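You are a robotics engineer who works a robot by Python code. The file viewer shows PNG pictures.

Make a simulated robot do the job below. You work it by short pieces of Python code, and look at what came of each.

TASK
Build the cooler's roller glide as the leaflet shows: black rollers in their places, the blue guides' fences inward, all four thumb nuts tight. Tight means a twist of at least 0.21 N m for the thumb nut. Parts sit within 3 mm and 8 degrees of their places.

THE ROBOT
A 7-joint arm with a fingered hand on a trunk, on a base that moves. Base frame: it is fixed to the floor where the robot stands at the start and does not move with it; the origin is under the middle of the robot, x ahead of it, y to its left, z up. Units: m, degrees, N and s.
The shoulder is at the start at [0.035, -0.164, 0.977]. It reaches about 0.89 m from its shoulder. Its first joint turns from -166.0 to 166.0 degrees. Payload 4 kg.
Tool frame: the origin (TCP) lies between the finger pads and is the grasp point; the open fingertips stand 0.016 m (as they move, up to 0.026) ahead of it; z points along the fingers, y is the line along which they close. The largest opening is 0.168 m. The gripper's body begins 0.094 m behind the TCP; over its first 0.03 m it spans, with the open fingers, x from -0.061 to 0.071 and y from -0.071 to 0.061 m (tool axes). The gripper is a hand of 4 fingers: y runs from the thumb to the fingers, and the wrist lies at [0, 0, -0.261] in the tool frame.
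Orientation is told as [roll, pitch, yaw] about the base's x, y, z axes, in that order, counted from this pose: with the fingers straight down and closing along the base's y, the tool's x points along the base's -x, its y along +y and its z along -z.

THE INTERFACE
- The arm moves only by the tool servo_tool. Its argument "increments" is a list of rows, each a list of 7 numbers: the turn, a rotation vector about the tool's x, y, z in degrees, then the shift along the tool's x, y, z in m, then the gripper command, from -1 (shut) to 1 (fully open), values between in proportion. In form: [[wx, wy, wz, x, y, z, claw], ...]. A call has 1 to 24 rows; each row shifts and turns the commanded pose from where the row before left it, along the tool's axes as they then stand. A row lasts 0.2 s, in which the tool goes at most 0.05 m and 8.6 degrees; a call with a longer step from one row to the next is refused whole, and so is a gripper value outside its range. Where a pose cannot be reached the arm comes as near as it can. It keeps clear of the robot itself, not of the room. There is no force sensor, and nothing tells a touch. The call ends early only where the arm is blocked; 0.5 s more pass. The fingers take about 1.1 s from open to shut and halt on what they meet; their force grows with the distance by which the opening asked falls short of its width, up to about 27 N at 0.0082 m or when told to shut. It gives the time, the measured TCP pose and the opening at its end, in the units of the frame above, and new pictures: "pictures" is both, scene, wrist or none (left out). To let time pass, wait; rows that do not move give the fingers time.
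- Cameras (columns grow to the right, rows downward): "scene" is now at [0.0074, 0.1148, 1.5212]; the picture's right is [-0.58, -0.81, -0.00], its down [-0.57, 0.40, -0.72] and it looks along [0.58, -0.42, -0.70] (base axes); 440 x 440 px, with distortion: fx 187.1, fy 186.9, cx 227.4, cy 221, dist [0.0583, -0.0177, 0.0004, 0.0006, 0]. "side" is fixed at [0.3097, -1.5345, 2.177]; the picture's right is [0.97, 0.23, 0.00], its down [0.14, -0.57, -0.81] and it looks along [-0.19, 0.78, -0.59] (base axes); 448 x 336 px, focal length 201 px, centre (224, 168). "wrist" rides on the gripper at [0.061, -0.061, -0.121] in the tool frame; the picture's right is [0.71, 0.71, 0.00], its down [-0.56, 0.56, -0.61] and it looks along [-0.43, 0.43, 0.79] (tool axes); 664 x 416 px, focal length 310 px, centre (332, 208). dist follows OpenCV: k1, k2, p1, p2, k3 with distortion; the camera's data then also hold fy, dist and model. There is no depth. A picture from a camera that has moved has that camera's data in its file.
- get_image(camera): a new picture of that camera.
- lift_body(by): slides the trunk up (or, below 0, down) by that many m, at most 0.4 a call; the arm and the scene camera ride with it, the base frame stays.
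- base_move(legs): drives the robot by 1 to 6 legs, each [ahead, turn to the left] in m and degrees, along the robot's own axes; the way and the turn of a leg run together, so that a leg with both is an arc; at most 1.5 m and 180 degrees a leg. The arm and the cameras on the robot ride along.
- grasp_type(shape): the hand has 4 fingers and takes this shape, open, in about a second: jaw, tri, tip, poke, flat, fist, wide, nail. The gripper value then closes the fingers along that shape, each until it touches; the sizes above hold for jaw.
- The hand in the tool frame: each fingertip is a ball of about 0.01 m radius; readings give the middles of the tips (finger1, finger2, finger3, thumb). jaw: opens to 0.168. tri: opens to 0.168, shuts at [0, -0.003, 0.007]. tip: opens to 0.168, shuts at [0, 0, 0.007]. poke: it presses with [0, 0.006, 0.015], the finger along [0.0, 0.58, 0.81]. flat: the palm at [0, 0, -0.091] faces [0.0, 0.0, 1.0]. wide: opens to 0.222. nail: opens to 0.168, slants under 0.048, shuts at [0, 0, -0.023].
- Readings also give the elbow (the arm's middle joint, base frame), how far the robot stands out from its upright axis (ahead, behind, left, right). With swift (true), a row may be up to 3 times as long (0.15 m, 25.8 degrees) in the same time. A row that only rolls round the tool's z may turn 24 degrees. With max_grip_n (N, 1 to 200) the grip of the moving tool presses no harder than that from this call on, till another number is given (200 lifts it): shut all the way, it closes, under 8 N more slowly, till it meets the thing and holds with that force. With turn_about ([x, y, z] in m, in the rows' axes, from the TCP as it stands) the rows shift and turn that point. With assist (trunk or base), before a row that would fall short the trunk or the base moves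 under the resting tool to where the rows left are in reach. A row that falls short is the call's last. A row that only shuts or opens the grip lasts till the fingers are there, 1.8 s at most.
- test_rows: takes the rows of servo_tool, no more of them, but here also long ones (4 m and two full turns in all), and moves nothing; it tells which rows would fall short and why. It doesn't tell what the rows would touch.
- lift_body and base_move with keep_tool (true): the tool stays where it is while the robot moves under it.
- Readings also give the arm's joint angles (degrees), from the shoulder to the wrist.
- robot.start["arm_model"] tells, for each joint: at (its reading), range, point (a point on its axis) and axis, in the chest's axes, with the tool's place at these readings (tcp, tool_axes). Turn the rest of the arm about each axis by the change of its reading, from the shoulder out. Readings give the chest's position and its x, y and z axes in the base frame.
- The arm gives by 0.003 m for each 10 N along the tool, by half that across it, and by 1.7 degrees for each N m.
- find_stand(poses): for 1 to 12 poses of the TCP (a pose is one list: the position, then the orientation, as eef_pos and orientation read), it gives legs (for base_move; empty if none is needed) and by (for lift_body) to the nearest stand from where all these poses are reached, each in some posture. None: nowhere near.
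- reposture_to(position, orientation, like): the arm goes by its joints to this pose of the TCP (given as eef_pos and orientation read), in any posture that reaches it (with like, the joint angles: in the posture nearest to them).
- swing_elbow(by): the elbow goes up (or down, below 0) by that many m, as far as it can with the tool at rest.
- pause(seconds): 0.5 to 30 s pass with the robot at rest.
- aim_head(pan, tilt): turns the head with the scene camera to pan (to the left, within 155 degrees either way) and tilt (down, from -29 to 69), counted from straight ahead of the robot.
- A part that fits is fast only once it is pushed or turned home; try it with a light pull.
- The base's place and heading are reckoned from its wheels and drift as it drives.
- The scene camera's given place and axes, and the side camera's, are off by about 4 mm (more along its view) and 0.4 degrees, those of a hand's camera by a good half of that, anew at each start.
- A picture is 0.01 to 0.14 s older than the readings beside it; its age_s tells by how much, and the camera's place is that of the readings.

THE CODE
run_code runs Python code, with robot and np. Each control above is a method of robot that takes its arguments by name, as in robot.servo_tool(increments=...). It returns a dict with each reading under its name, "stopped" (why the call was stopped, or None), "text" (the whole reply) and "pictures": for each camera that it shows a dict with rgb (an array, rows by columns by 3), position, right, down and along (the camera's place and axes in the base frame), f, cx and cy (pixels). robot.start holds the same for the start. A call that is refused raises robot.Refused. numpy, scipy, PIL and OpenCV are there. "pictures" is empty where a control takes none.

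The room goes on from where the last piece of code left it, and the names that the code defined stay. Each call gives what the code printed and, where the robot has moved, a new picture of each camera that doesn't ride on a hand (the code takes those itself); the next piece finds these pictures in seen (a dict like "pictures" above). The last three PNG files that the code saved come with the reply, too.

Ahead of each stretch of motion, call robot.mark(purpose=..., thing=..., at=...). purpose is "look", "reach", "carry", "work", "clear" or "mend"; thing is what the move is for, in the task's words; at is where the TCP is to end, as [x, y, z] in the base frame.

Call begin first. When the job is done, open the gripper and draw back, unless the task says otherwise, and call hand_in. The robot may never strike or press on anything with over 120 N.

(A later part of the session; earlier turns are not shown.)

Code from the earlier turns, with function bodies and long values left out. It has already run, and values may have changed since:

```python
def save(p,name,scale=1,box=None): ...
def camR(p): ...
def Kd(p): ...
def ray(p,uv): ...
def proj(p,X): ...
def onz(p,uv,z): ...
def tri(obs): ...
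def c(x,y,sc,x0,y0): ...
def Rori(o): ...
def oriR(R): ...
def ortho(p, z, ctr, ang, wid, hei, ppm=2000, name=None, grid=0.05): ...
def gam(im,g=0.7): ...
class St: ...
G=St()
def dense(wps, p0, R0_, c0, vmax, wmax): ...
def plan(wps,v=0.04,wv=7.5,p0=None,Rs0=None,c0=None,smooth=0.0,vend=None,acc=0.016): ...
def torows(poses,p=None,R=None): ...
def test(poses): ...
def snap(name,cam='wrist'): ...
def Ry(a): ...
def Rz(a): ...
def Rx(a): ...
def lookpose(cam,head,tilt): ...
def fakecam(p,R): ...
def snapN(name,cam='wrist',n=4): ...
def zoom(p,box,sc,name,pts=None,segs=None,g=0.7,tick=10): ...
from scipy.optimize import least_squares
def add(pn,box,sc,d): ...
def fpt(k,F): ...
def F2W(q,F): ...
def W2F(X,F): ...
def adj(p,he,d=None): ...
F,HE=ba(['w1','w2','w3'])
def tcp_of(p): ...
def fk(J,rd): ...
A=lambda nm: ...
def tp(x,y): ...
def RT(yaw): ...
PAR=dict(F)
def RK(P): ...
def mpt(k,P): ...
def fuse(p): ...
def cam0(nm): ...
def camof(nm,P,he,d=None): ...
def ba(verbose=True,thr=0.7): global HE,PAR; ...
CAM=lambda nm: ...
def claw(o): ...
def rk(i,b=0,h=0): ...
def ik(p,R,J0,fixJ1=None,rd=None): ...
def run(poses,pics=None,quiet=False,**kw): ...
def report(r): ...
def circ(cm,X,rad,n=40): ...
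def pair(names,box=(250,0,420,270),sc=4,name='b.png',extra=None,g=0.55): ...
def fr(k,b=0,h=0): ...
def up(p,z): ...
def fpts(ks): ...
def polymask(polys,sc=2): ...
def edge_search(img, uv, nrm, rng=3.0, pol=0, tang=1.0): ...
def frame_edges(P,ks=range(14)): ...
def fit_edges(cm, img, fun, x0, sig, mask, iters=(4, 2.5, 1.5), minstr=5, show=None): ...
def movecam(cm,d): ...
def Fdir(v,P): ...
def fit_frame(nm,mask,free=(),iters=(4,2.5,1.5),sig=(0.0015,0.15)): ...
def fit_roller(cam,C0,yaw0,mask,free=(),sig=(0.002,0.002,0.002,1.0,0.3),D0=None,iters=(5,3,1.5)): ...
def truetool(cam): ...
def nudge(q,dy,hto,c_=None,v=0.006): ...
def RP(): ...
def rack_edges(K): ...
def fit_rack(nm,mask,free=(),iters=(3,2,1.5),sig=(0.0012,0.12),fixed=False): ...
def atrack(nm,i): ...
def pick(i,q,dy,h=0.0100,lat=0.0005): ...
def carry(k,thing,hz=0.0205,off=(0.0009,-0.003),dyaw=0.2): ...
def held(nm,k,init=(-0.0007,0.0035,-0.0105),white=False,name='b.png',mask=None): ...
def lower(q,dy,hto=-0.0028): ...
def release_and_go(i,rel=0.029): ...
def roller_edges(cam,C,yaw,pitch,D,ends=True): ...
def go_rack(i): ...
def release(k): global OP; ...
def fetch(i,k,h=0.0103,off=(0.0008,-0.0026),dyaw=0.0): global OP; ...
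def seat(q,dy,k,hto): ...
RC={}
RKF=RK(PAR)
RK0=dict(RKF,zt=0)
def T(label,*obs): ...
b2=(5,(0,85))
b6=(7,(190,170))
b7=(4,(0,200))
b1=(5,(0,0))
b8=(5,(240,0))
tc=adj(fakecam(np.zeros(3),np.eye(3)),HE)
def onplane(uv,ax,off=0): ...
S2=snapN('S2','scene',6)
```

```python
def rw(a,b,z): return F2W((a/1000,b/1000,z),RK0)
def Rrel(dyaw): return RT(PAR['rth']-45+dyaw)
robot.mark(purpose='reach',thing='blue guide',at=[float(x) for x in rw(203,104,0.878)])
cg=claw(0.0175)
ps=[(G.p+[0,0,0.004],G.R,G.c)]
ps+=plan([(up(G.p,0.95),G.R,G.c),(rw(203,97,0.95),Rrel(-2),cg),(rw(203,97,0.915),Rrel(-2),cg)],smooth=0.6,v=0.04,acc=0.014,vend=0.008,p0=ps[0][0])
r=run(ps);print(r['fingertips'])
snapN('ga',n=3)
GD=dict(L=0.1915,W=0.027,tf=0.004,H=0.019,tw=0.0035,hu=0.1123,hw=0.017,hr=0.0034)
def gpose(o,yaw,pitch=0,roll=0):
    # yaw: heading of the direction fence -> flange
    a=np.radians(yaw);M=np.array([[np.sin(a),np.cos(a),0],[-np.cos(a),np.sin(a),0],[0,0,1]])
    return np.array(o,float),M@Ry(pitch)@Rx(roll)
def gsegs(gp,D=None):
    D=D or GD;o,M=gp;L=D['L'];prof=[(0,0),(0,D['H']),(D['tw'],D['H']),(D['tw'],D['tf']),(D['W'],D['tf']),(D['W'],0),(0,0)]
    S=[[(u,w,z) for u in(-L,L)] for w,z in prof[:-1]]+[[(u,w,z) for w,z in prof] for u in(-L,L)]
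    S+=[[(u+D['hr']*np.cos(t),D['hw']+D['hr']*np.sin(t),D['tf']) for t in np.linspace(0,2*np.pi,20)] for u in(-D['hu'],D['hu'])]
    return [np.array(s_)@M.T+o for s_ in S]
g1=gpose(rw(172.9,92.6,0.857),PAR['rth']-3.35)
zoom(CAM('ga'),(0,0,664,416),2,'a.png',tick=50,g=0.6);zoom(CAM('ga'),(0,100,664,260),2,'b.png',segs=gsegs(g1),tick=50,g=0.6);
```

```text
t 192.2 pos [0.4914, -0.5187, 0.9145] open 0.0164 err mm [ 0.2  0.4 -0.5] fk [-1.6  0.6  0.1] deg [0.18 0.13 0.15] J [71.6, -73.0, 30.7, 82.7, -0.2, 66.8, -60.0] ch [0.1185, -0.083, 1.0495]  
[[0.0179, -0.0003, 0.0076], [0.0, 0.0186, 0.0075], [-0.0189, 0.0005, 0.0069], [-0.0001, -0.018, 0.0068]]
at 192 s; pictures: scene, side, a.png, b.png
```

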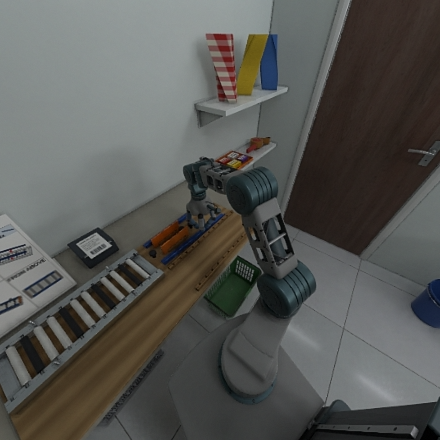

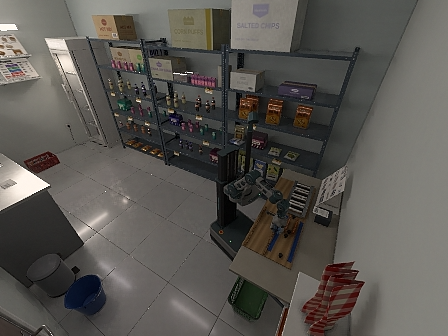

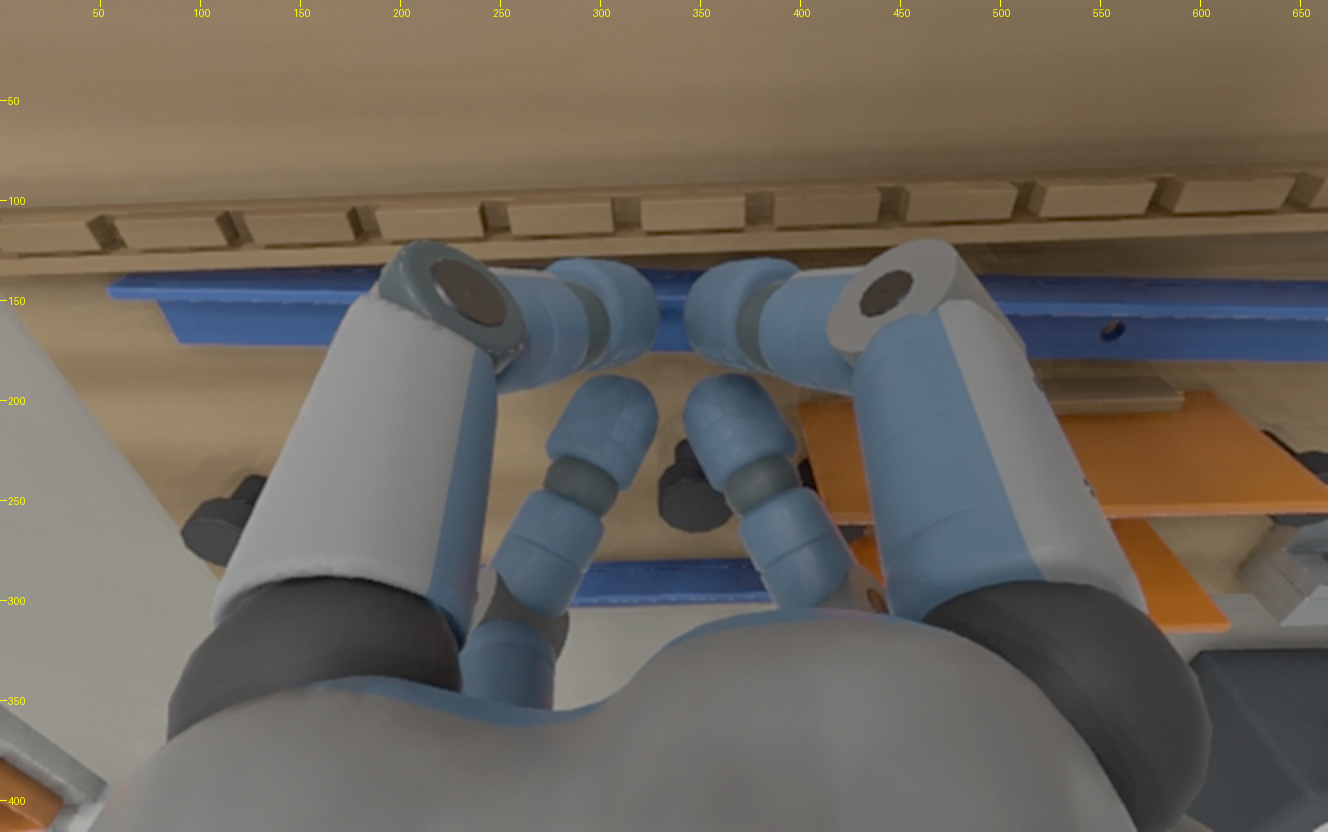

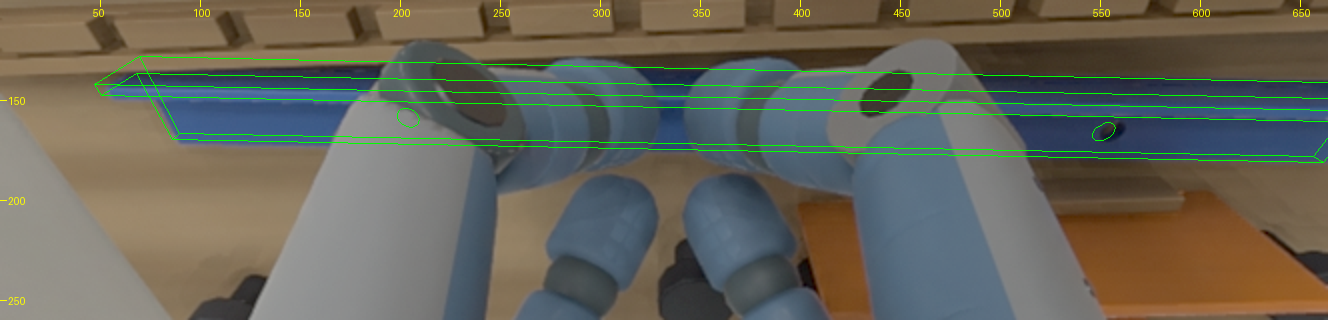

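```python
HC=polymask([[(205,615),(335,310),(372,275),(385,240),(430,230),(495,258),(560,250),(620,252),(655,275),(666,315),(655,360),(630,368),(667,410),(655,460),(625,490),(600,585),(578,640),(562,712),(630,670),(700,610),(775,595),(735,540),(715,490),(680,440),(678,400),(705,370),(678,320),(690,275),(740,250),(790,250),(860,258),(905,233),(955,235),(985,280),(1035,345),(1155,610),(1220,700),(1210,832),(100,832)]])
HC&=1-polymask([[(505,405),(600,372),(545,430),(500,540),(492,540)]])
cga,inf=fit_rack('ga',HC)
def guide_edges(gp,D,side):
    o,M=gp;X=[];N=[];T=[]
    if side=='fence': ed=[((0,0),(-1,0)),((0,D['H']),(-1,0)),((D['tw'],D['H']),(1,0)),((D['W'],D['tf']),(1,0))]
    else: ed=[((D['W'],0),(1,0)),((D['W'],D['tf']),(1,0)),((D['tw'],D['tf']),(1,0)),((0,D['H']),(-1,0))]
    for j,((w_,z),(nw,nz)) in enumerate(ed):
        for u in np.linspace(-0.185,0.185,75): X.append((u,w_,z));N.append((0,nw,nz));T.append((1,0,0))
    for sg in(-1,1):
        for w_ in (0.019,0.022,0.025): X.append((sg*D['L'],w_,D['tf']));N.append((sg,0,0));T.append((0,1,0))
        for z in (0.009,0.012,0.015): X.append((sg*D['L'],0 if side=='fence' else D['tw'],z));N.append((sg,0,0));T.append((0,0,1))
    return np.array(X)@M.T+o,(np.array(N,float)@M.T,np.array(T,float)@M.T)
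zoom(cga,(40,115,200,190),8,'a.png',g=0.5,segs=None);zoom(cga,(500,115,664,215),8,'b.png',g=0.5);
```

```text
ga rack fit n 135 mad 0.15 d mm [0.12 0.73 0.1 ] deg [ 0.06 -0.03 -0.01] {}
at 192 s; pictures: a.png, b.png
```

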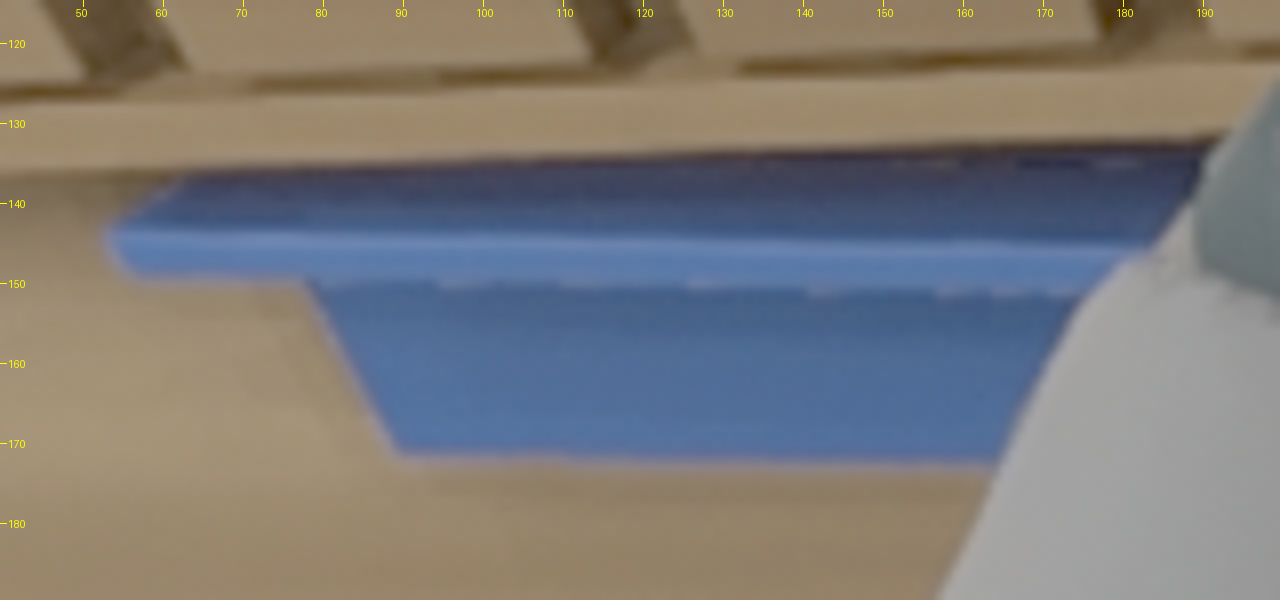

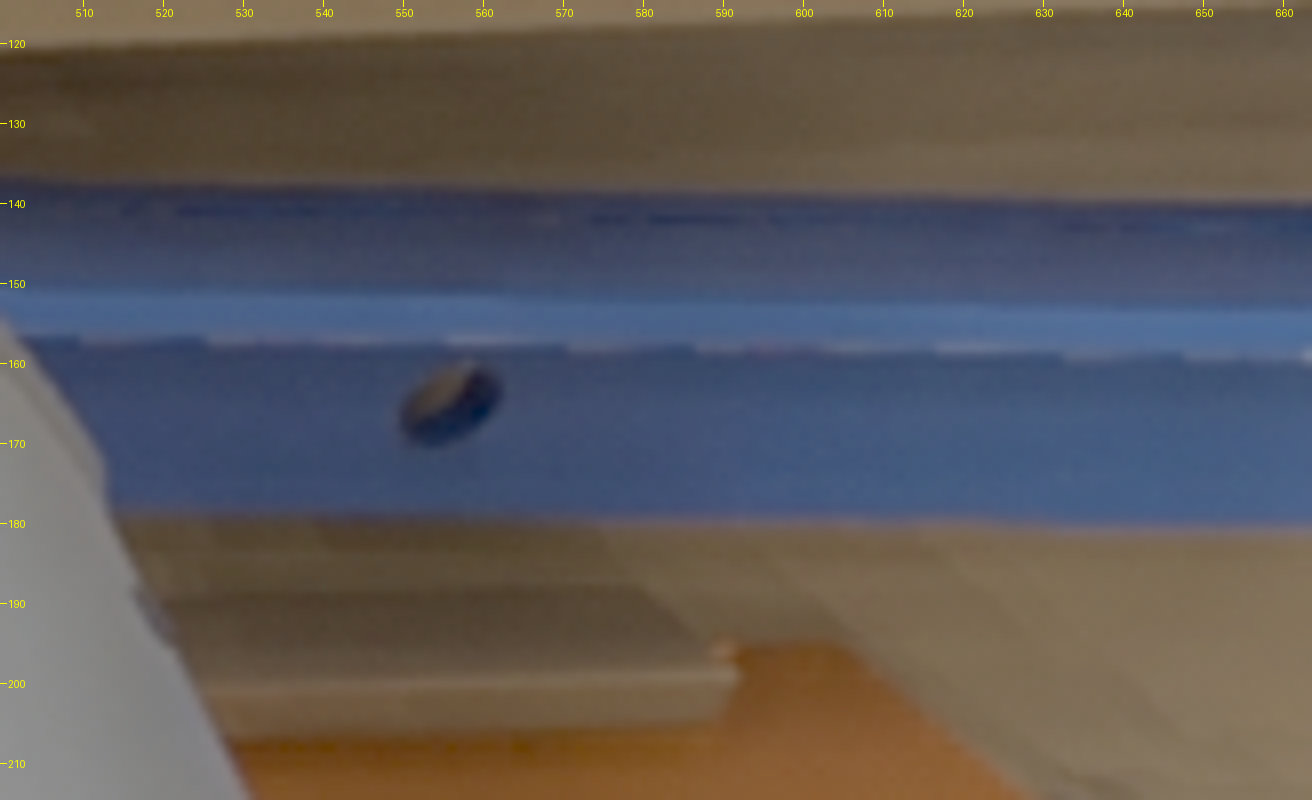

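```python
def gpt(key,D):
    prof=dict(b=(0,0),tn=(0,D['H']),tf=(D['tw'],D['H']),ic=(D['tw'],D['tf']),ft=(D['W'],D['tf']),fb=(D['W'],0))
    if key[0]=='hole': return np.array([key[1]*D['hu'],D['hw'],D['tf']])
    w_,z=prof[key[0]];return np.array([key[1]*D['L'],w_,z])
def gres(gp,D,obs):
    o,M=gp;out=[]
    for cam,key,uv in obs:
        if key[1]==0:
            # point on the long edge
            A_=gpt((key[0],-1),D)@M.T+o;B_=gpt((key[0],1),D)@M.T+o
            n=np.cross(A_-cam['position'],B_-cam['position']);n=camR(cam).T@n
            x=np.array([(uv[0]-cam['cx'])/cam['f'],(uv[1]-cam['cy'])/cam['f'],1]);out.append(cam['f']*(n@x)/np.hypot(n[0],n[1]))
        else: out+=list(proj(cam,gpt(key,D)@M.T+o)-uv)
    return np.array(out)
def O(cam,sc,bx,lst): return [(cam,k,np.array(c(x,y,sc,*bx))) for k,(x,y) in lst]
obs1=O(cga,8,(40,115),[(('tn',1),(103,229)),(('tf',1),(128,274)),(('ft',1),(398,455)),(('tn',0),(1150,243)),(('tf',0),(1070,295)),(('ft',0),(990,464))])
obs1+=O(cga,8,(500,115),[(('b',0),(20,178)),(('b',0),(1300,203)),(('tn',0),(20,289)),(('tn',0),(1300,311)),(('tf',0),(60,338)),(('tf',0),(1300,360)),(('ft',0),(130,513)),(('ft',0),(1300,524)),(('hole',-1),(450,404))])
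obs1+=O(CAM('w2'),*b2,[(('b',-1),(1240,138)),(('tn',-1),(1226,170)),(('ft',-1),(1251,240)),(('hole',-1),(937,188)),(('hole',1),(18,140))])
obs1+=O(CAM('w6'),*b6,[(('b',-1),(1116,268)),(('tn',-1),(1121,338)),(('ft',-1),(1106,407))])
obs1+=O(CAM('w1'),*b1,[(('b',-1),(1102,955)),(('ft',-1),(1040,987)),(('hole',1),(258,55))])
obs1+=O(CAM('w8'),*b8,[(('b',-1),(573,1147)),(('tn',-1),(577,1214)),(('ft',-1),(560,1258))])
gk=['L','W','tf','H','tw','hu','hw']
def f(x): return gres(gpose(rw(x[0],x[1],x[2]/1000),PAR['rth']+x[3]),dict(GD,**dict(zip(gk,x[4:]/1000))),obs1)
o=least_squares(f,np.r_[173,92.6,857,-3.35,[GD[k]*1000 for k in gk]],loss='soft_l1',f_scale=0.4)
print(dict(zip(['a','b','z','yaw']+gk,o.x.round(2))),o.fun.round(1))
GD.update(dict(zip(gk,o.x[4:]/1000)));G1=o.x[:4].copy()
print('hole size',np.ptp([W2F(onz(cga,c(x,y,8,500,115),G1[2]/1000+GD['tf']),RK0)[1] for x,y in((470,360),(430,448))]))
print('tool',W2F(truetool(cga)[0],RK0)*1000,'cmd',W2F(G.p,RK0)*1000,oriR(truetool(cga)[1]))
print('holder',W2F(onz(cga,c(640,585,8,500,115),0.857),RK0)*1000,'O1 L bottom',W2F(onz(cga,c(835,643,8,500,115),0.857),RK0)*1000)
```

```text
{'a': np.float64(170.95), 'b': np.float64(92.34), 'z': np.float64(858.18), 'yaw': np.float64(-3.15), 'L': np.float64(189.66), 'W': np.float64(26.9), 'tf': np.float64(4.19), 'H': np.float64(18.13), 'tw': np.float64(3.8), 'hu': np.float64(112.81), 'hw': np.float64(16.63)} [-0.3 -0.1  0.1  0.4 -0.  -0.1  0.4 -0.3 -0.   0.5  0.3  0.1  0.1  0.  -0.1 -0.5  0.5  0.   0.1 -0.1 -0.4 -0.3 -0.1 -0.3  0.1  0.4  0.  -0.  -0.2
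  0.5 -0.1  0.5 -0.4  0.3 -0.8  0.6  0.1 -0.2  0.4  0.3  0.1 -0.5 -0.4 -0.1 -0.5 -0.3  0.3]
hole size 0.008113463605165558
tool [201.9884  96.0192 914.9288] cmd [203.  97. 915.] [  0.0338   0.2102 -63.2338]
holder [ 30.9242 137.2631 857.    ] O1 L bottom [ 10.725  144.2218 857.    ]
at 192 s; pictures: none, as the robot has not moved
```

```python
tnow=W2F(truetool(cga)[0],RK0)*1000;offc=W2F(G.p,RK0)*1000-tnow
def cw(a,b,z): return rw(a+offc[0],b+offc[1],(z+offc[2])/1000)
wp=[(84,902),(84,893),(84.2,887),(85.3,883.2),(87,880.8),(88.8,878.2),(90.1,875.5),(90.6,873.2)]
ps=[(cw(202.5,b+12.6,z+6.5),G.R,G.c) for b,z in wp]
r=run(ps);print(r['fingertips'])
snapN('gb',n=3);cgb,inf=fit_rack('gb',HC);print('tool',W2F(truetool(cgb)[0],RK0)*1000)
zoom(cgb,(0,60,664,320),2,'a.png',tick=50,g=0.6,segs=gsegs(gpose(rw(171,102,0.8582),PAR['rth']-2.5)));zoom(cgb,(230,100,470,280),5,'b.png',g=0.6);
```

```text
t 194.2 pos [0.4938, -0.5207, 0.8876] open 0.0192 err mm [-4.1  0.9  7.8] fk [-5.4  0.3  8.7] deg [ 0.04  0.44 -0.22] J [70.2, -71.5, 33.8, 84.6, 0.4, 62.1, -60.3] ch [0.1178, -0.0811, 1.0548]  
[[0.0182, -0.0004, 0.0056], [0.0, 0.0186, 0.0075], [-0.0189, 0.0005, 0.0069], [-0.0003, -0.017, 0.0053]]
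gb rack fit n 96 mad 0.17 d mm [-0.06  0.18  0.18] deg [ 0.09 -0.02  0.04] {}
tool [204.0832  99.1673 888.3751]
at 194 s; pictures: scene, side, a.png, b.png
```

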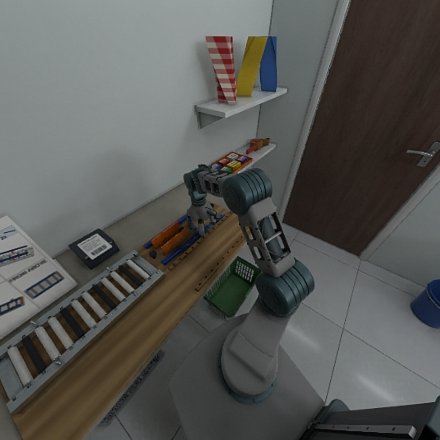

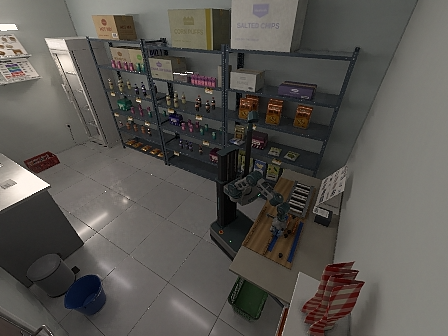

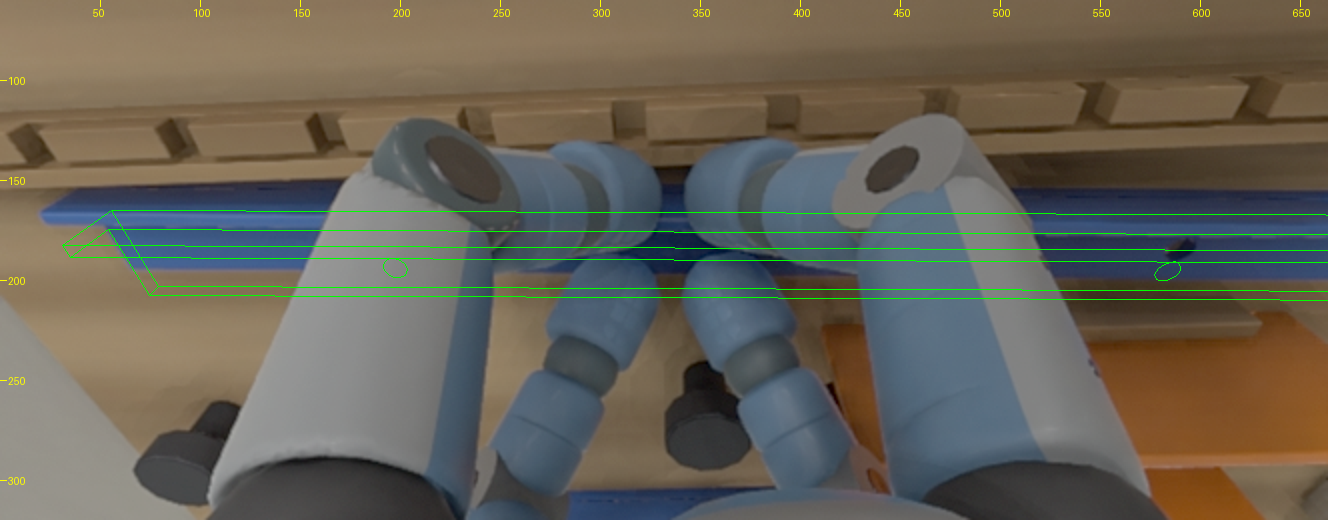

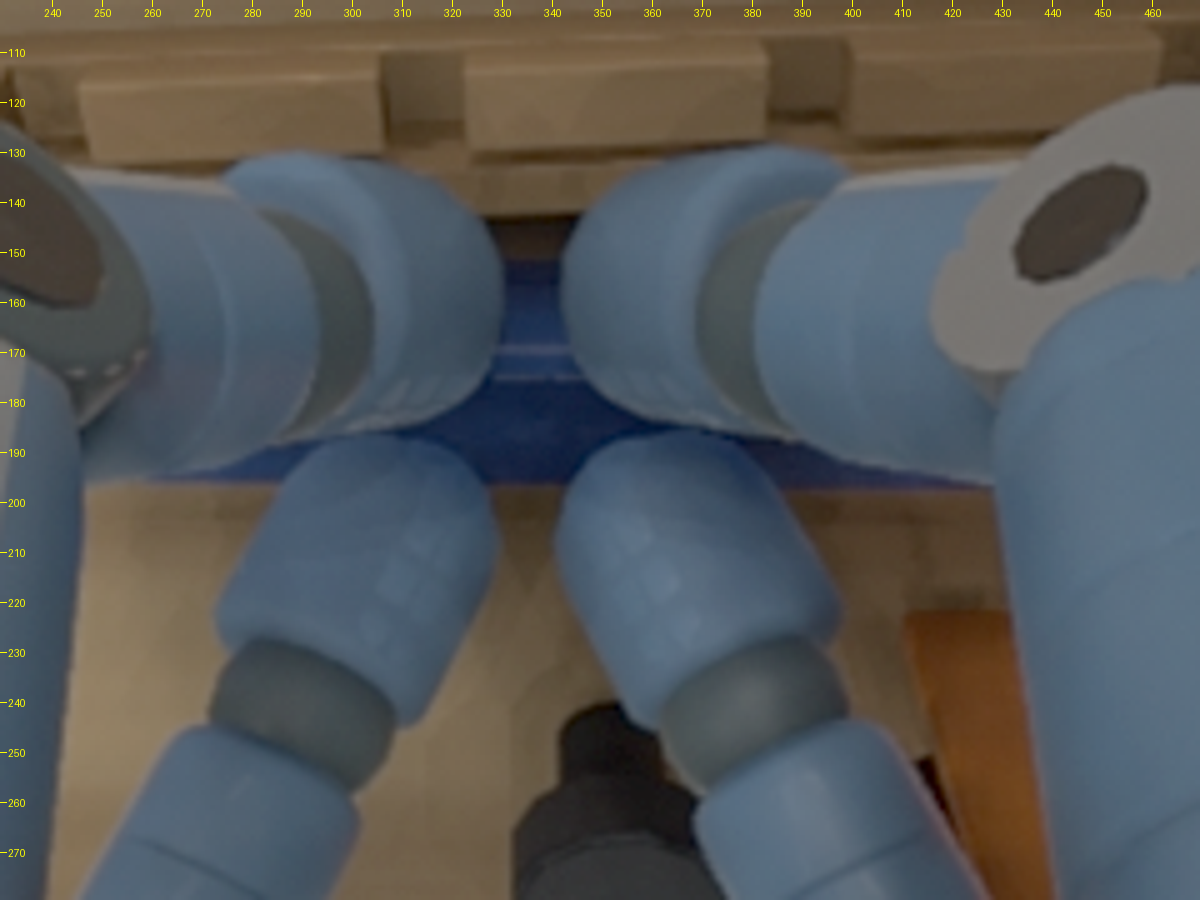

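```python
robot.mark(purpose='mend',thing='blue guide',at=[float(x) for x in cw(202.5,106,888)])
wp=[(100,884.5),(96.3,888.6),(96,888.2),(98,888),(100.5,888),(103,888),(105,888),(106,888)]
r=run([(cw(202.5,b,z),G.R,G.c) for b,z in wp]);print(r['fingertips'])
snapN('gb',n=3);cgb,inf=fit_rack('gb',HC);print('tool',W2F(truetool(cgb)[0],RK0)*1000)
def fit_guide(cam,o,yaw,side,mask,sig=(0.002,0.003,0.0001,1.0,0.001,0.001),iters=(6,3,1.5),pitch=0,roll=0,use=None,extra=None):
    o=np.array(o,float);_,M0=gpose(o,yaw)
    def gp(x): return gpose(o+M0@x[:3],yaw+x[3],pitch+x[4],roll+x[5])
    def fun(x):
        X,N=guide_edges(gp(x),GD,side)
        if use is not None:
            k=np.r_[np.repeat(use,75),np.ones(12)].astype(bool);X=X[k];N=(N[0][k],N[1][k])
        return cam,X,N,0
    x,inf=fit_edges(cam,cam['rgb'],fun,np.zeros(6),np.array(sig),mask,iters,minstr=4)
    return gp(x)[0],yaw+x[3],pitch+x[4],roll+x[5],inf
o_,yw,_,_,inf=fit_guide(cgb,rw(171,101,0.8582),PAR['rth']-2.8,'fence',HC,use=(0,1,0,1))
print(W2F(o_,RK0)*1000,yw-PAR['rth'],inf['n'],inf['mad'])
zoom(cgb,(0,60,664,320),2,'a.png',tick=50,g=0.6,segs=gsegs(gpose(o_,yw)));zoom(cgb,(0,60,664,320),2,'b.png',tick=50,g=0.6);
```

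```text
t 196.3 pos [0.5001, -0.5227, 0.8883] open 0.0173 err mm [-0.5 -0.3  0.2] fk [-0.3 -0.6  0.6] deg [0.13 0.04 0.14] J [69.5, -70.8, 33.9, 84.1, -0.2, 62.1, -60.1] ch [0.1201, -0.0828, 1.0546]  
[[0.0196, -0.0005, 0.0073], [0.0, 0.0186, 0.0075], [-0.0189, 0.0005, 0.0069], [-0.0004, -0.0199, 0.0074]]
gb rack fit n 114 mad 0.15 d mm [-0.74  0.38 -0.2 ] deg [ 0.13 -0.05  0.03] {}
tool [203.5215 105.6246 888.4902]
[171.0115 101.4635 858.2578] -1.8772834689301803 65 0.14132938582633334
at 196 s; pictures: scene, side, a.png, b.png
```

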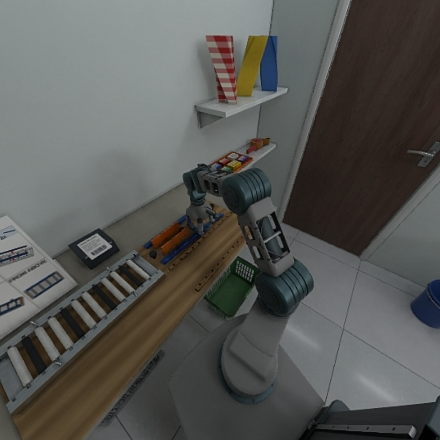

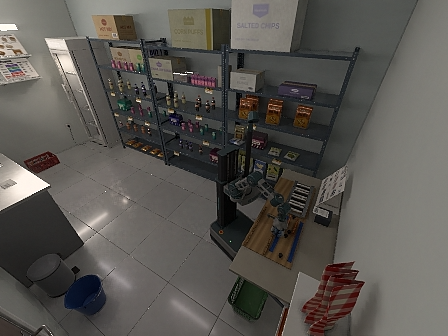

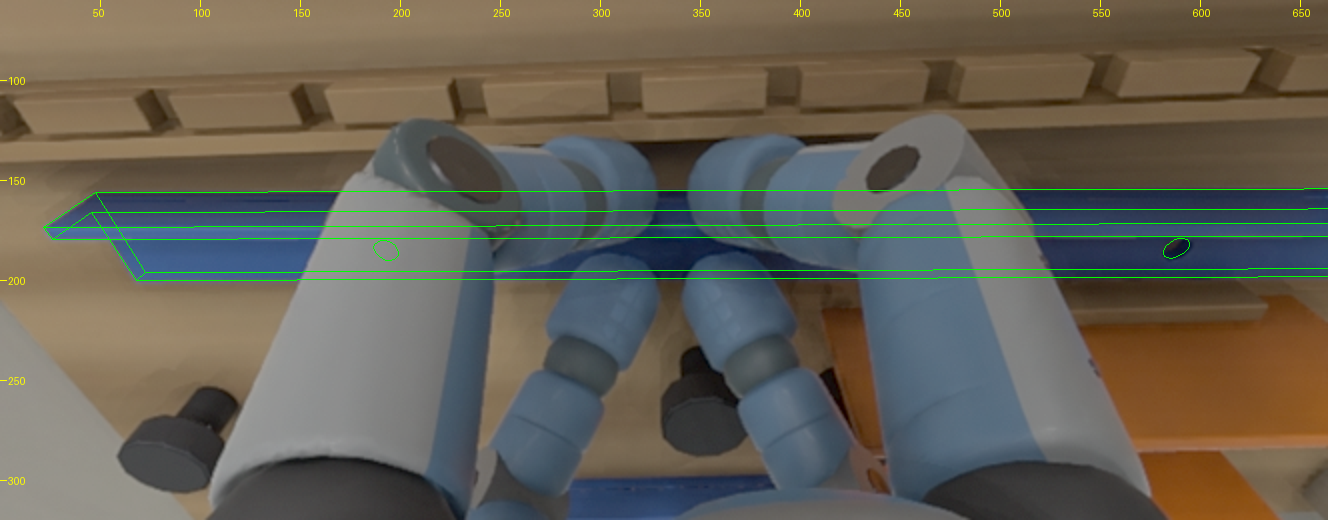

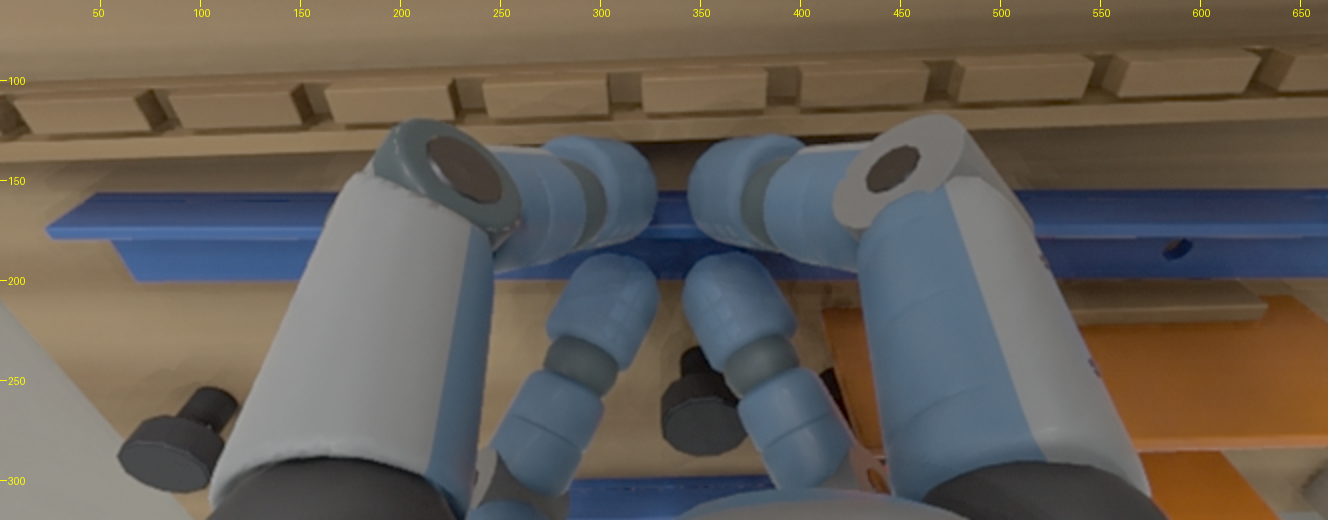

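```python
tnow=W2F(truetool(cgb)[0],RK0)*1000;offc=W2F(G.p,RK0)*1000-tnow
robot.mark(purpose='reach',thing='blue guide',at=[float(x) for x in cw(203,102.8,879.3)])
r=run([(cw(203,b,z),G.R,G.c) for b,z in [(103.5,888),(102.8,885),(102.8,882),(102.8,879.3)]])
snapN('gc',n=2);cgc,inf=fit_rack('gc',HC);print('tool',W2F(truetool(cgc)[0],RK0)*1000)
if abs(truetool(cgc)[0][2]-0.8793)<0.0015:
    r=run([(G.p,G.R,-1.0)],max_grip_n=20);print(r['fingertips'])
    snapN('gd',n=3);cgd,inf=fit_rack('gd',HC);print('tool',W2F(truetool(cgd)[0],RK0)*1000)
    o_,yw,_,_,inf=fit_guide(cgd,o_,yw,'fence',HC,use=(1,1,0,1))
    print(W2F(o_,RK0)*1000,yw-PAR['rth'],inf['n'],inf['mad'])
    zoom(cgd,(0,60,664,320),2,'a.png',tick=50,g=0.6,segs=gsegs(gpose(o_,yw)));zoom(cgd,(0,60,664,320),2,'b.png',tick=50,g=0.6);
```

```text
t 197.4 pos [0.4986, -0.5214, 0.8815] open 0.0185 err mm [ 0.5 -0.3  2.6] fk [ 0.6 -0.7  3.4] deg [-0.03 -0.12  0.06] J [69.9, -71.3, 34.1, 85.2, -0.1, 60.6, -60.0] ch [0.1199, -0.0827, 1.0547]  
gc rack fit n 98 mad 0.17 d mm [-0.7   0.76  0.27] deg [ 0.08 -0.04  0.01] {}
tool [202.4799 103.7116 882.2889]
at 197 s; pictures: scene, side
```

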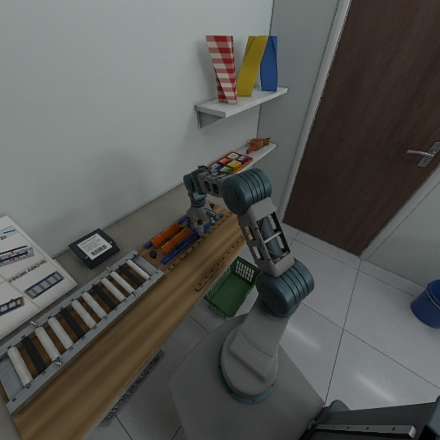

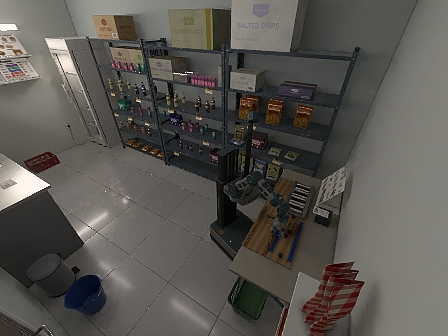

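```python
p1=cw(203,105,879.3)
r=run([(cw(203,104.5,880.5),G.R,G.c),(p1,G.R,G.c),(p1,G.R,-1.0)],max_grip_n=20);print(r['fingertips'])
snapN('gd',n=3);cgd,inf=fit_rack('gd',HC);print('tool',W2F(truetool(cgd)[0],RK0)*1000)
o_,yw,_,_,inf=fit_guide(cgd,rw(171,104,0.8582),yw,'fence',HC,use=(1,1,0,1))
print(W2F(o_,RK0)*1000,yw-PAR['rth'],inf['n'],inf['mad'])
zoom(cgd,(0,60,664,320),2,'a.png',tick=50,g=0.6,segs=gsegs(gpose(o_,yw)));zoom(cgd,(0,60,664,320),2,'b.png',tick=50,g=0.6);
```

```text
t 198.7 pos [0.4981, -0.5223, 0.8814] open 0.0143 err mm [-2.1 -0.5  2.5] fk [-0.7 -1.4  3.1] deg [-0.02 -0.12 -0.05] J [69.7, -71.0, 34.3, 84.9, -0.1, 60.7, -60.0] ch [0.1199, -0.0827, 1.0546]  
[[0.0179, 0.0001, 0.0078], [0.0001, 0.012, 0.006], [-0.0119, 0.0001, 0.0069], [0.0001, -0.0191, 0.0068]]
gd rack fit n 100 mad 0.13 d mm [-0.14  0.88  0.04] deg [ 0.04 -0.07  0.07] {}
tool [203.1931 105.2707 881.9834]
[169.758  101.0364 859.1937] -1.8246215343205776 91 0.10059217926405763
at 199 s; pictures: scene, side, a.png, b.png
```

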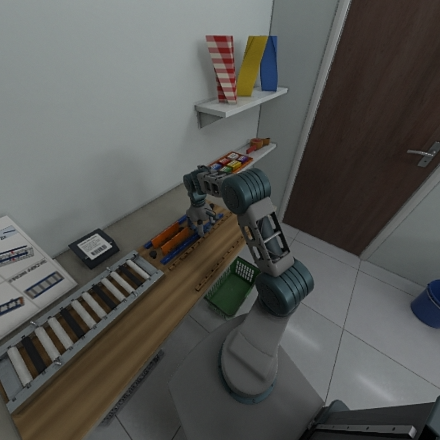

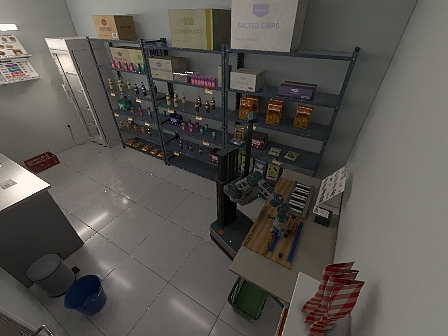

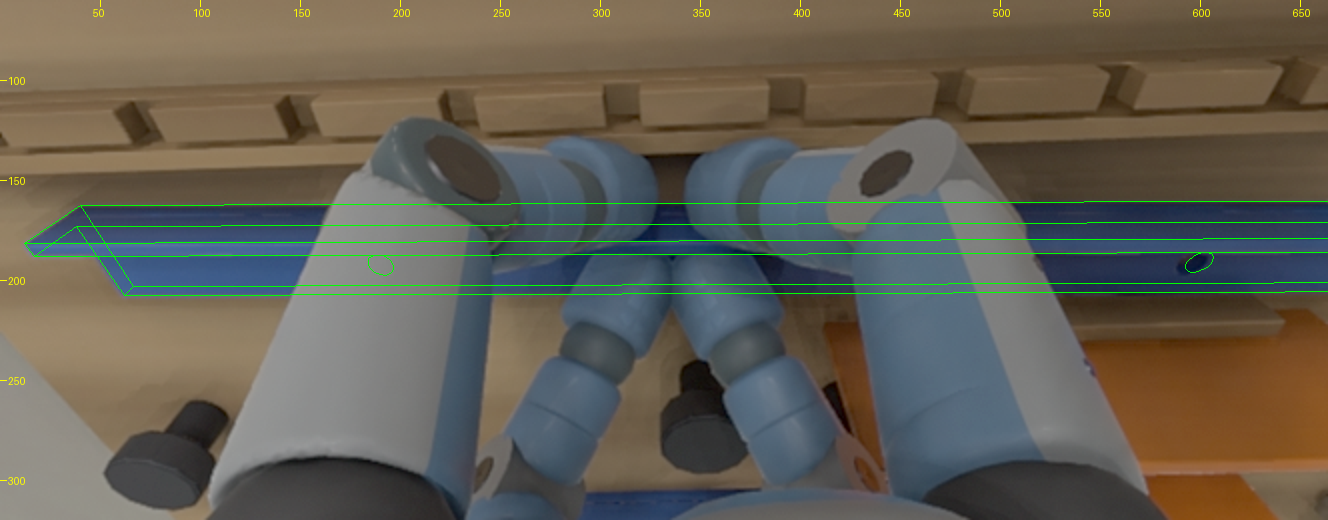

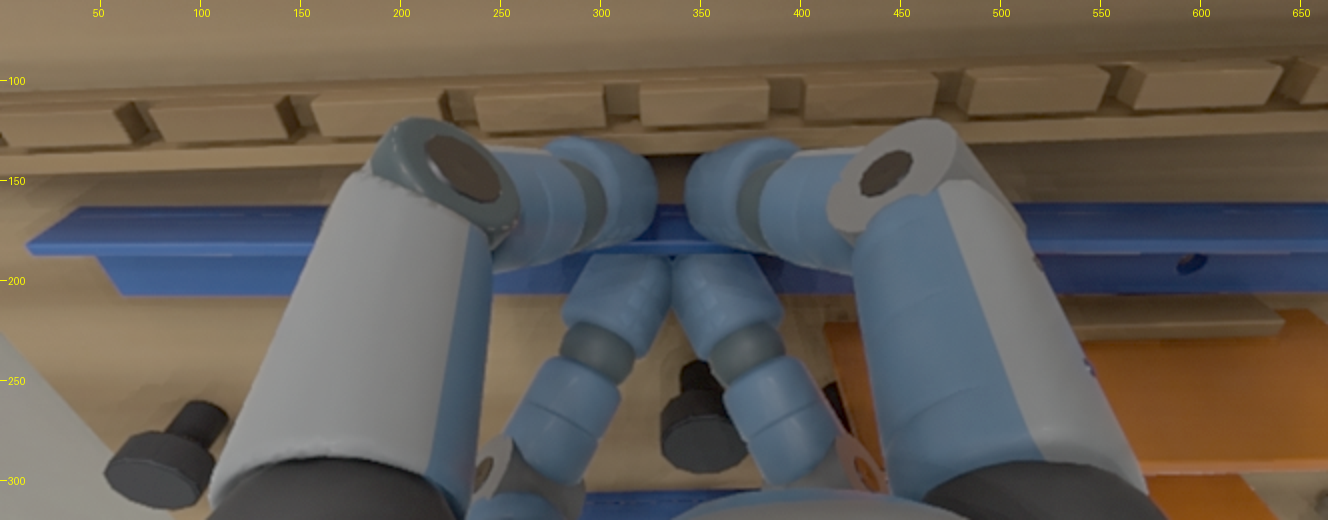

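```python
robot.mark(purpose='mend',thing='blue guide',at=[float(x) for x in cw(209,107,879.3)])
r=run([(cw(203,105,882.5),G.R,-1),(cw(203,106,883.2),Rz(0.25)@G.R,-1),(cw(203,107.2,883.2),Rz(0.5)@G.R,-1)]);print(r['fingertips'])
snapN('gd',n=3);cgd,inf=fit_rack('gd',HC);print('tool',W2F(truetool(cgd)[0],RK0)*1000)
o_,yw,_,_,inf=fit_guide(cgd,rw(171,104,0.8582),PAR['rth']-1.4,'fence',HC,use=(1,1,0,1),sig=(0.002,0.003,0.00001,1.0,0.001,0.001))
print(W2F(o_,RK0)*1000,yw-PAR['rth'],inf['n'],inf['mad'])
zoom(cgd,(0,60,664,320),2,'a.png',tick=50,g=0.6,segs=gsegs(gpose(o_,yw)));zoom(cgd,(0,60,664,320),2,'b.png',tick=50,g=0.6);
```

```text
t 199.9 pos [0.5008, -0.523, 0.8829] open 0.0124 err mm [-1.5 -0.6  0.1] fk [-0.  -0.7  0.6] deg [ 0.08 -0.05 -0.46] J [69.2, -70.6, 34.4, 84.4, -0.2, 61.2, -59.9] ch [0.1201, -0.0829, 1.0546]  
[[0.0156, 0.0003, 0.0051], [0.0, 0.0094, 0.007], [-0.0103, 0.0004, 0.0057], [0.0, -0.0148, 0.005]]
gd rack fit n 110 mad 0.15 d mm [-1.14  0.6  -0.06] deg [ 0.09 -0.06  0.01] {}
tool [202.9442 107.0191 883.3095]
[172.095  103.6263 858.1994] -1.4857404886744412 63 0.22411526163651893
at 200 s; pictures: scene, side, a.png, b.png
```

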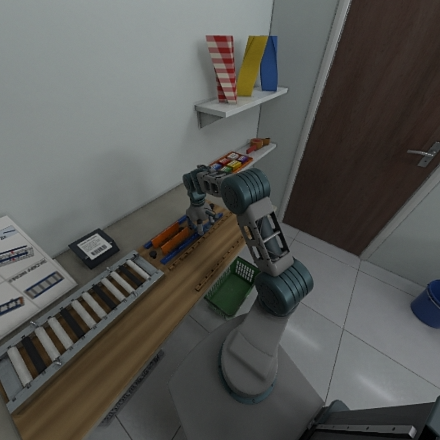

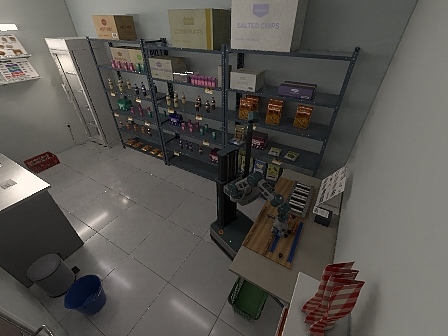

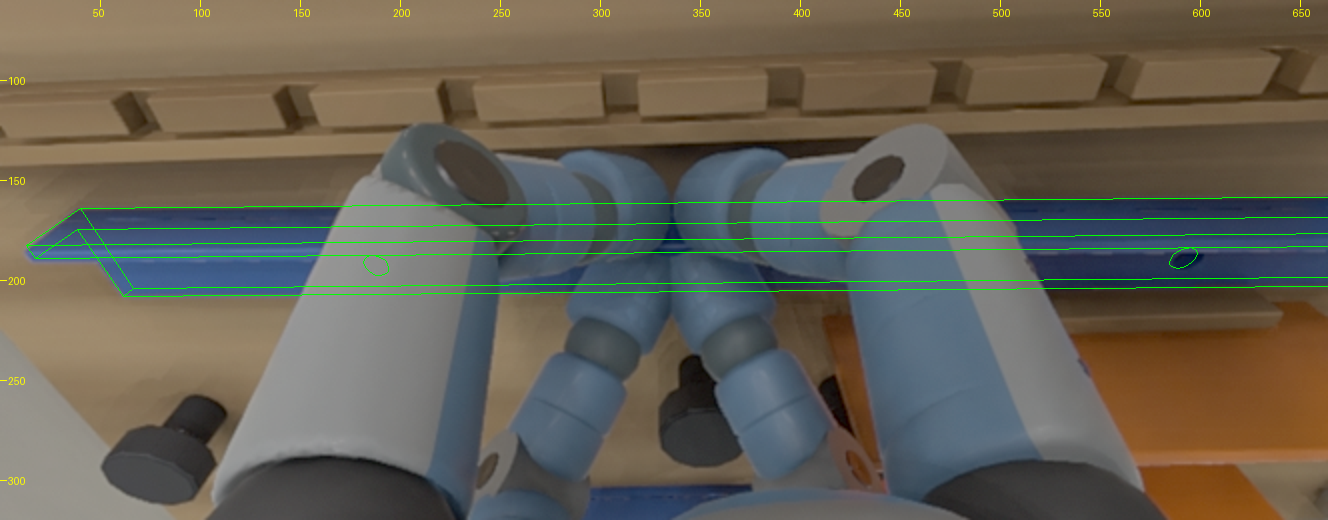

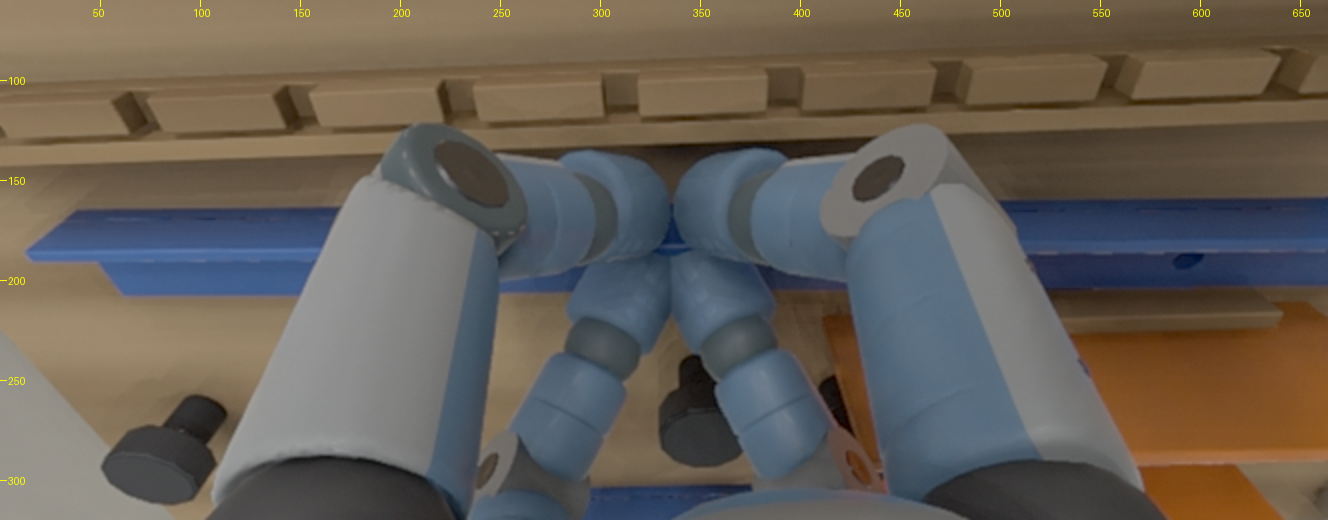

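```python
tnow=W2F(truetool(cgd)[0],RK0)*1000;offc=W2F(G.p,RK0)*1000-tnow;print(offc)
cg=claw(0.017)
r=run([(G.p,G.R,cg)],quiet=True);print(r['fingertips'])
r=run([(cw(206,105.3,883),G.R,cg),(cw(209,104.8,882),G.R,cg),(cw(209,104.8,880),G.R,cg),(cw(209,104.8,878),G.R,cg)]);print(r['fingertips'])
snapN('gd',n=3);cgd,inf=fit_rack('gd',HC);print('tool',W2F(truetool(cgd)[0],RK0)*1000)
o_,yw,_,_,inf=fit_guide(cgd,rw(171.5,103.6,0.8582),PAR['rth']-1.5,'fence',HC,use=(1,1,0,1),sig=(0.002,0.003,0.00001,1.0,0.001,0.001))
print(W2F(o_,RK0)*1000,yw-PAR['rth'],inf['n'],inf['mad'])
zoom(cgd,(0,60,664,320),2,'a.png',tick=50,g=0.6,segs=gsegs(gpose(o_,yw)));zoom(cgd,(0,60,664,320),2,'b.png',tick=50,g=0.6);
```

```text
[ 0.0459  1.5371 -0.5285]
[[0.0172, -0.0005, 0.0061], [-0.0003, 0.011, 0.0064], [-0.0122, 0.0, 0.0076], [0.0, -0.0172, 0.0053]]
t 202.3 pos [0.4989, -0.5262, 0.881] open 0.0168 err mm [0.5 1.4 3.5] fk [0.2 2.5 3.2] deg [ 0.06 -0.32 -0.28] J [69.5, -70.2, 34.6, 84.5, -0.5, 60.7, -60.5] ch [0.1188, -0.0809, 1.0535]  
[[0.0172, -0.0005, 0.0061], [-0.0003, 0.011, 0.0064], [-0.0126, 0.0004, 0.0072], [0.0, -0.0172, 0.0053]]
gd rack fit n 99 mad 0.13 d mm [-0.06 -0.07  0.97] deg [ 0.02 -0.08  0.01] {}
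tool [207.2611 106.1072 882.0784]
[175.2157 102.6063 858.2012] -1.1036795348760648 92 0.24086589932618235
at 202 s; pictures: scene, side, a.png, b.png
```

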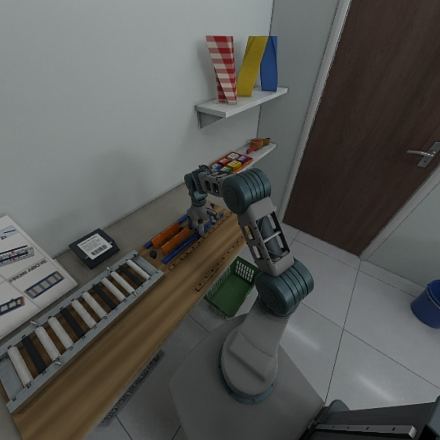

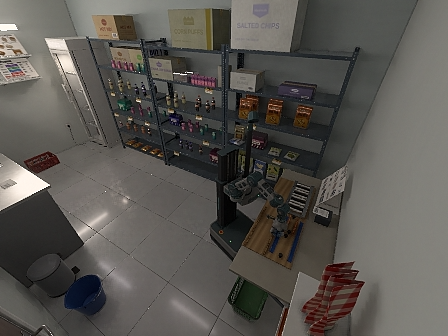

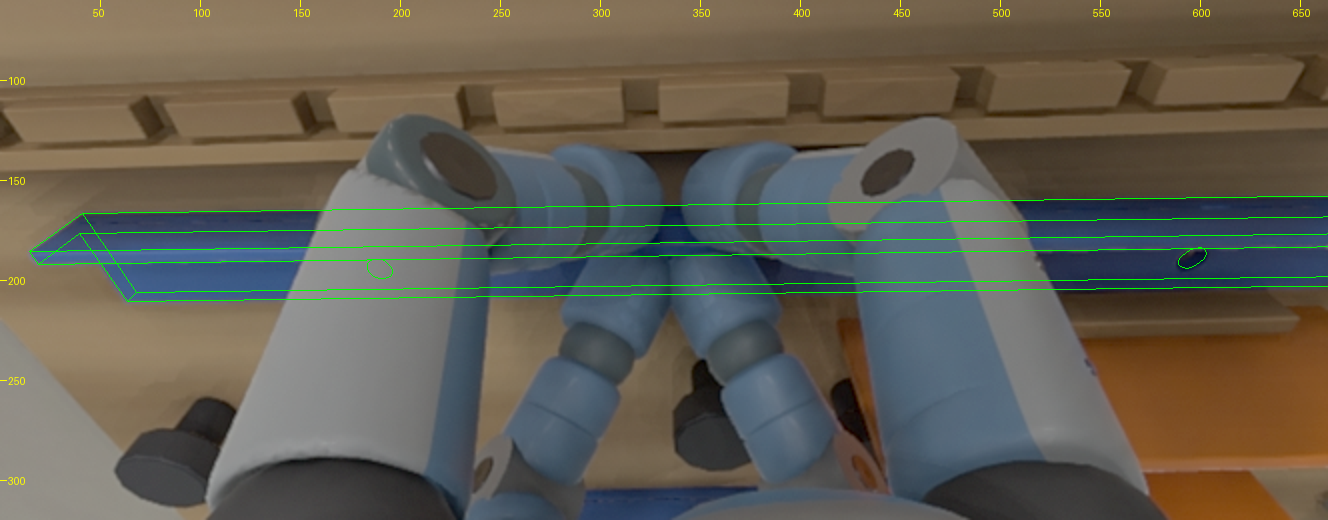

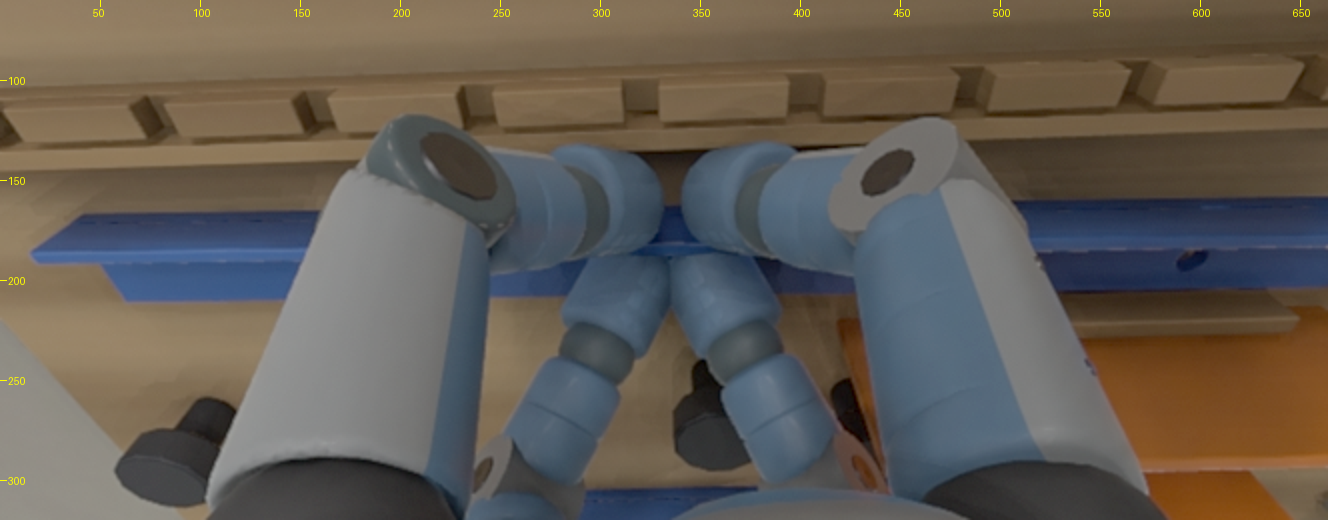

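```python
cg=claw(0.0225)
r=run([(cw(207.5,106,882),G.R,G.c),(cw(207.5,106.5,882.5),G.R,cg),(cw(207.5,106.5,882.5),G.R,cg),(cw(207.5,106.5,882.5),G.R,cg)]);print(r['fingertips'])
snapN('gd',n=2);cgd,inf=fit_rack('gd',HC);print('tool',W2F(truetool(cgd)[0],RK0)*1000)
o_,yw,_,_,inf=fit_guide(cgd,rw(175,103,0.8582),PAR['rth']-1.1,'fence',HC,use=(1,1,0,1),sig=(0.002,0.003,0.00001,1.0,0.001,0.001))
print(W2F(o_,RK0)*1000,yw-PAR['rth'],inf['n'],inf['mad'])
zoom(cgd,(0,60,664,320),2,'b.png',tick=50,g=0.6);
```

```text
t 203.8 pos [0.4992, -0.5254, 0.881] open 0.0178 err mm [-1.3  1.2 -1. ] fk [-0.7 -0.5 -0.2] deg [ 0.04 -0.03 -0.46] J [69.1, -70.0, 34.6, 84.3, -0.1, 61.1, -60.5] ch [0.1194, -0.083, 1.0541]  
[[0.0188, 0.0006, 0.0057], [0.0003, 0.0142, 0.0068], [-0.0157, -0.0001, 0.0062], [0.0, -0.0172, 0.0053]]
gd rack fit n 101 mad 0.15 d mm [-0.51  0.81  0.67] deg [ 0.06 -0.08  0.03] {}
tool [206.9638 106.5292 882.2827]
[175.3491 103.3987 858.201 ] -1.0159914257013973 93 0.20077733703231646
at 204 s; pictures: scene, side, b.png
```

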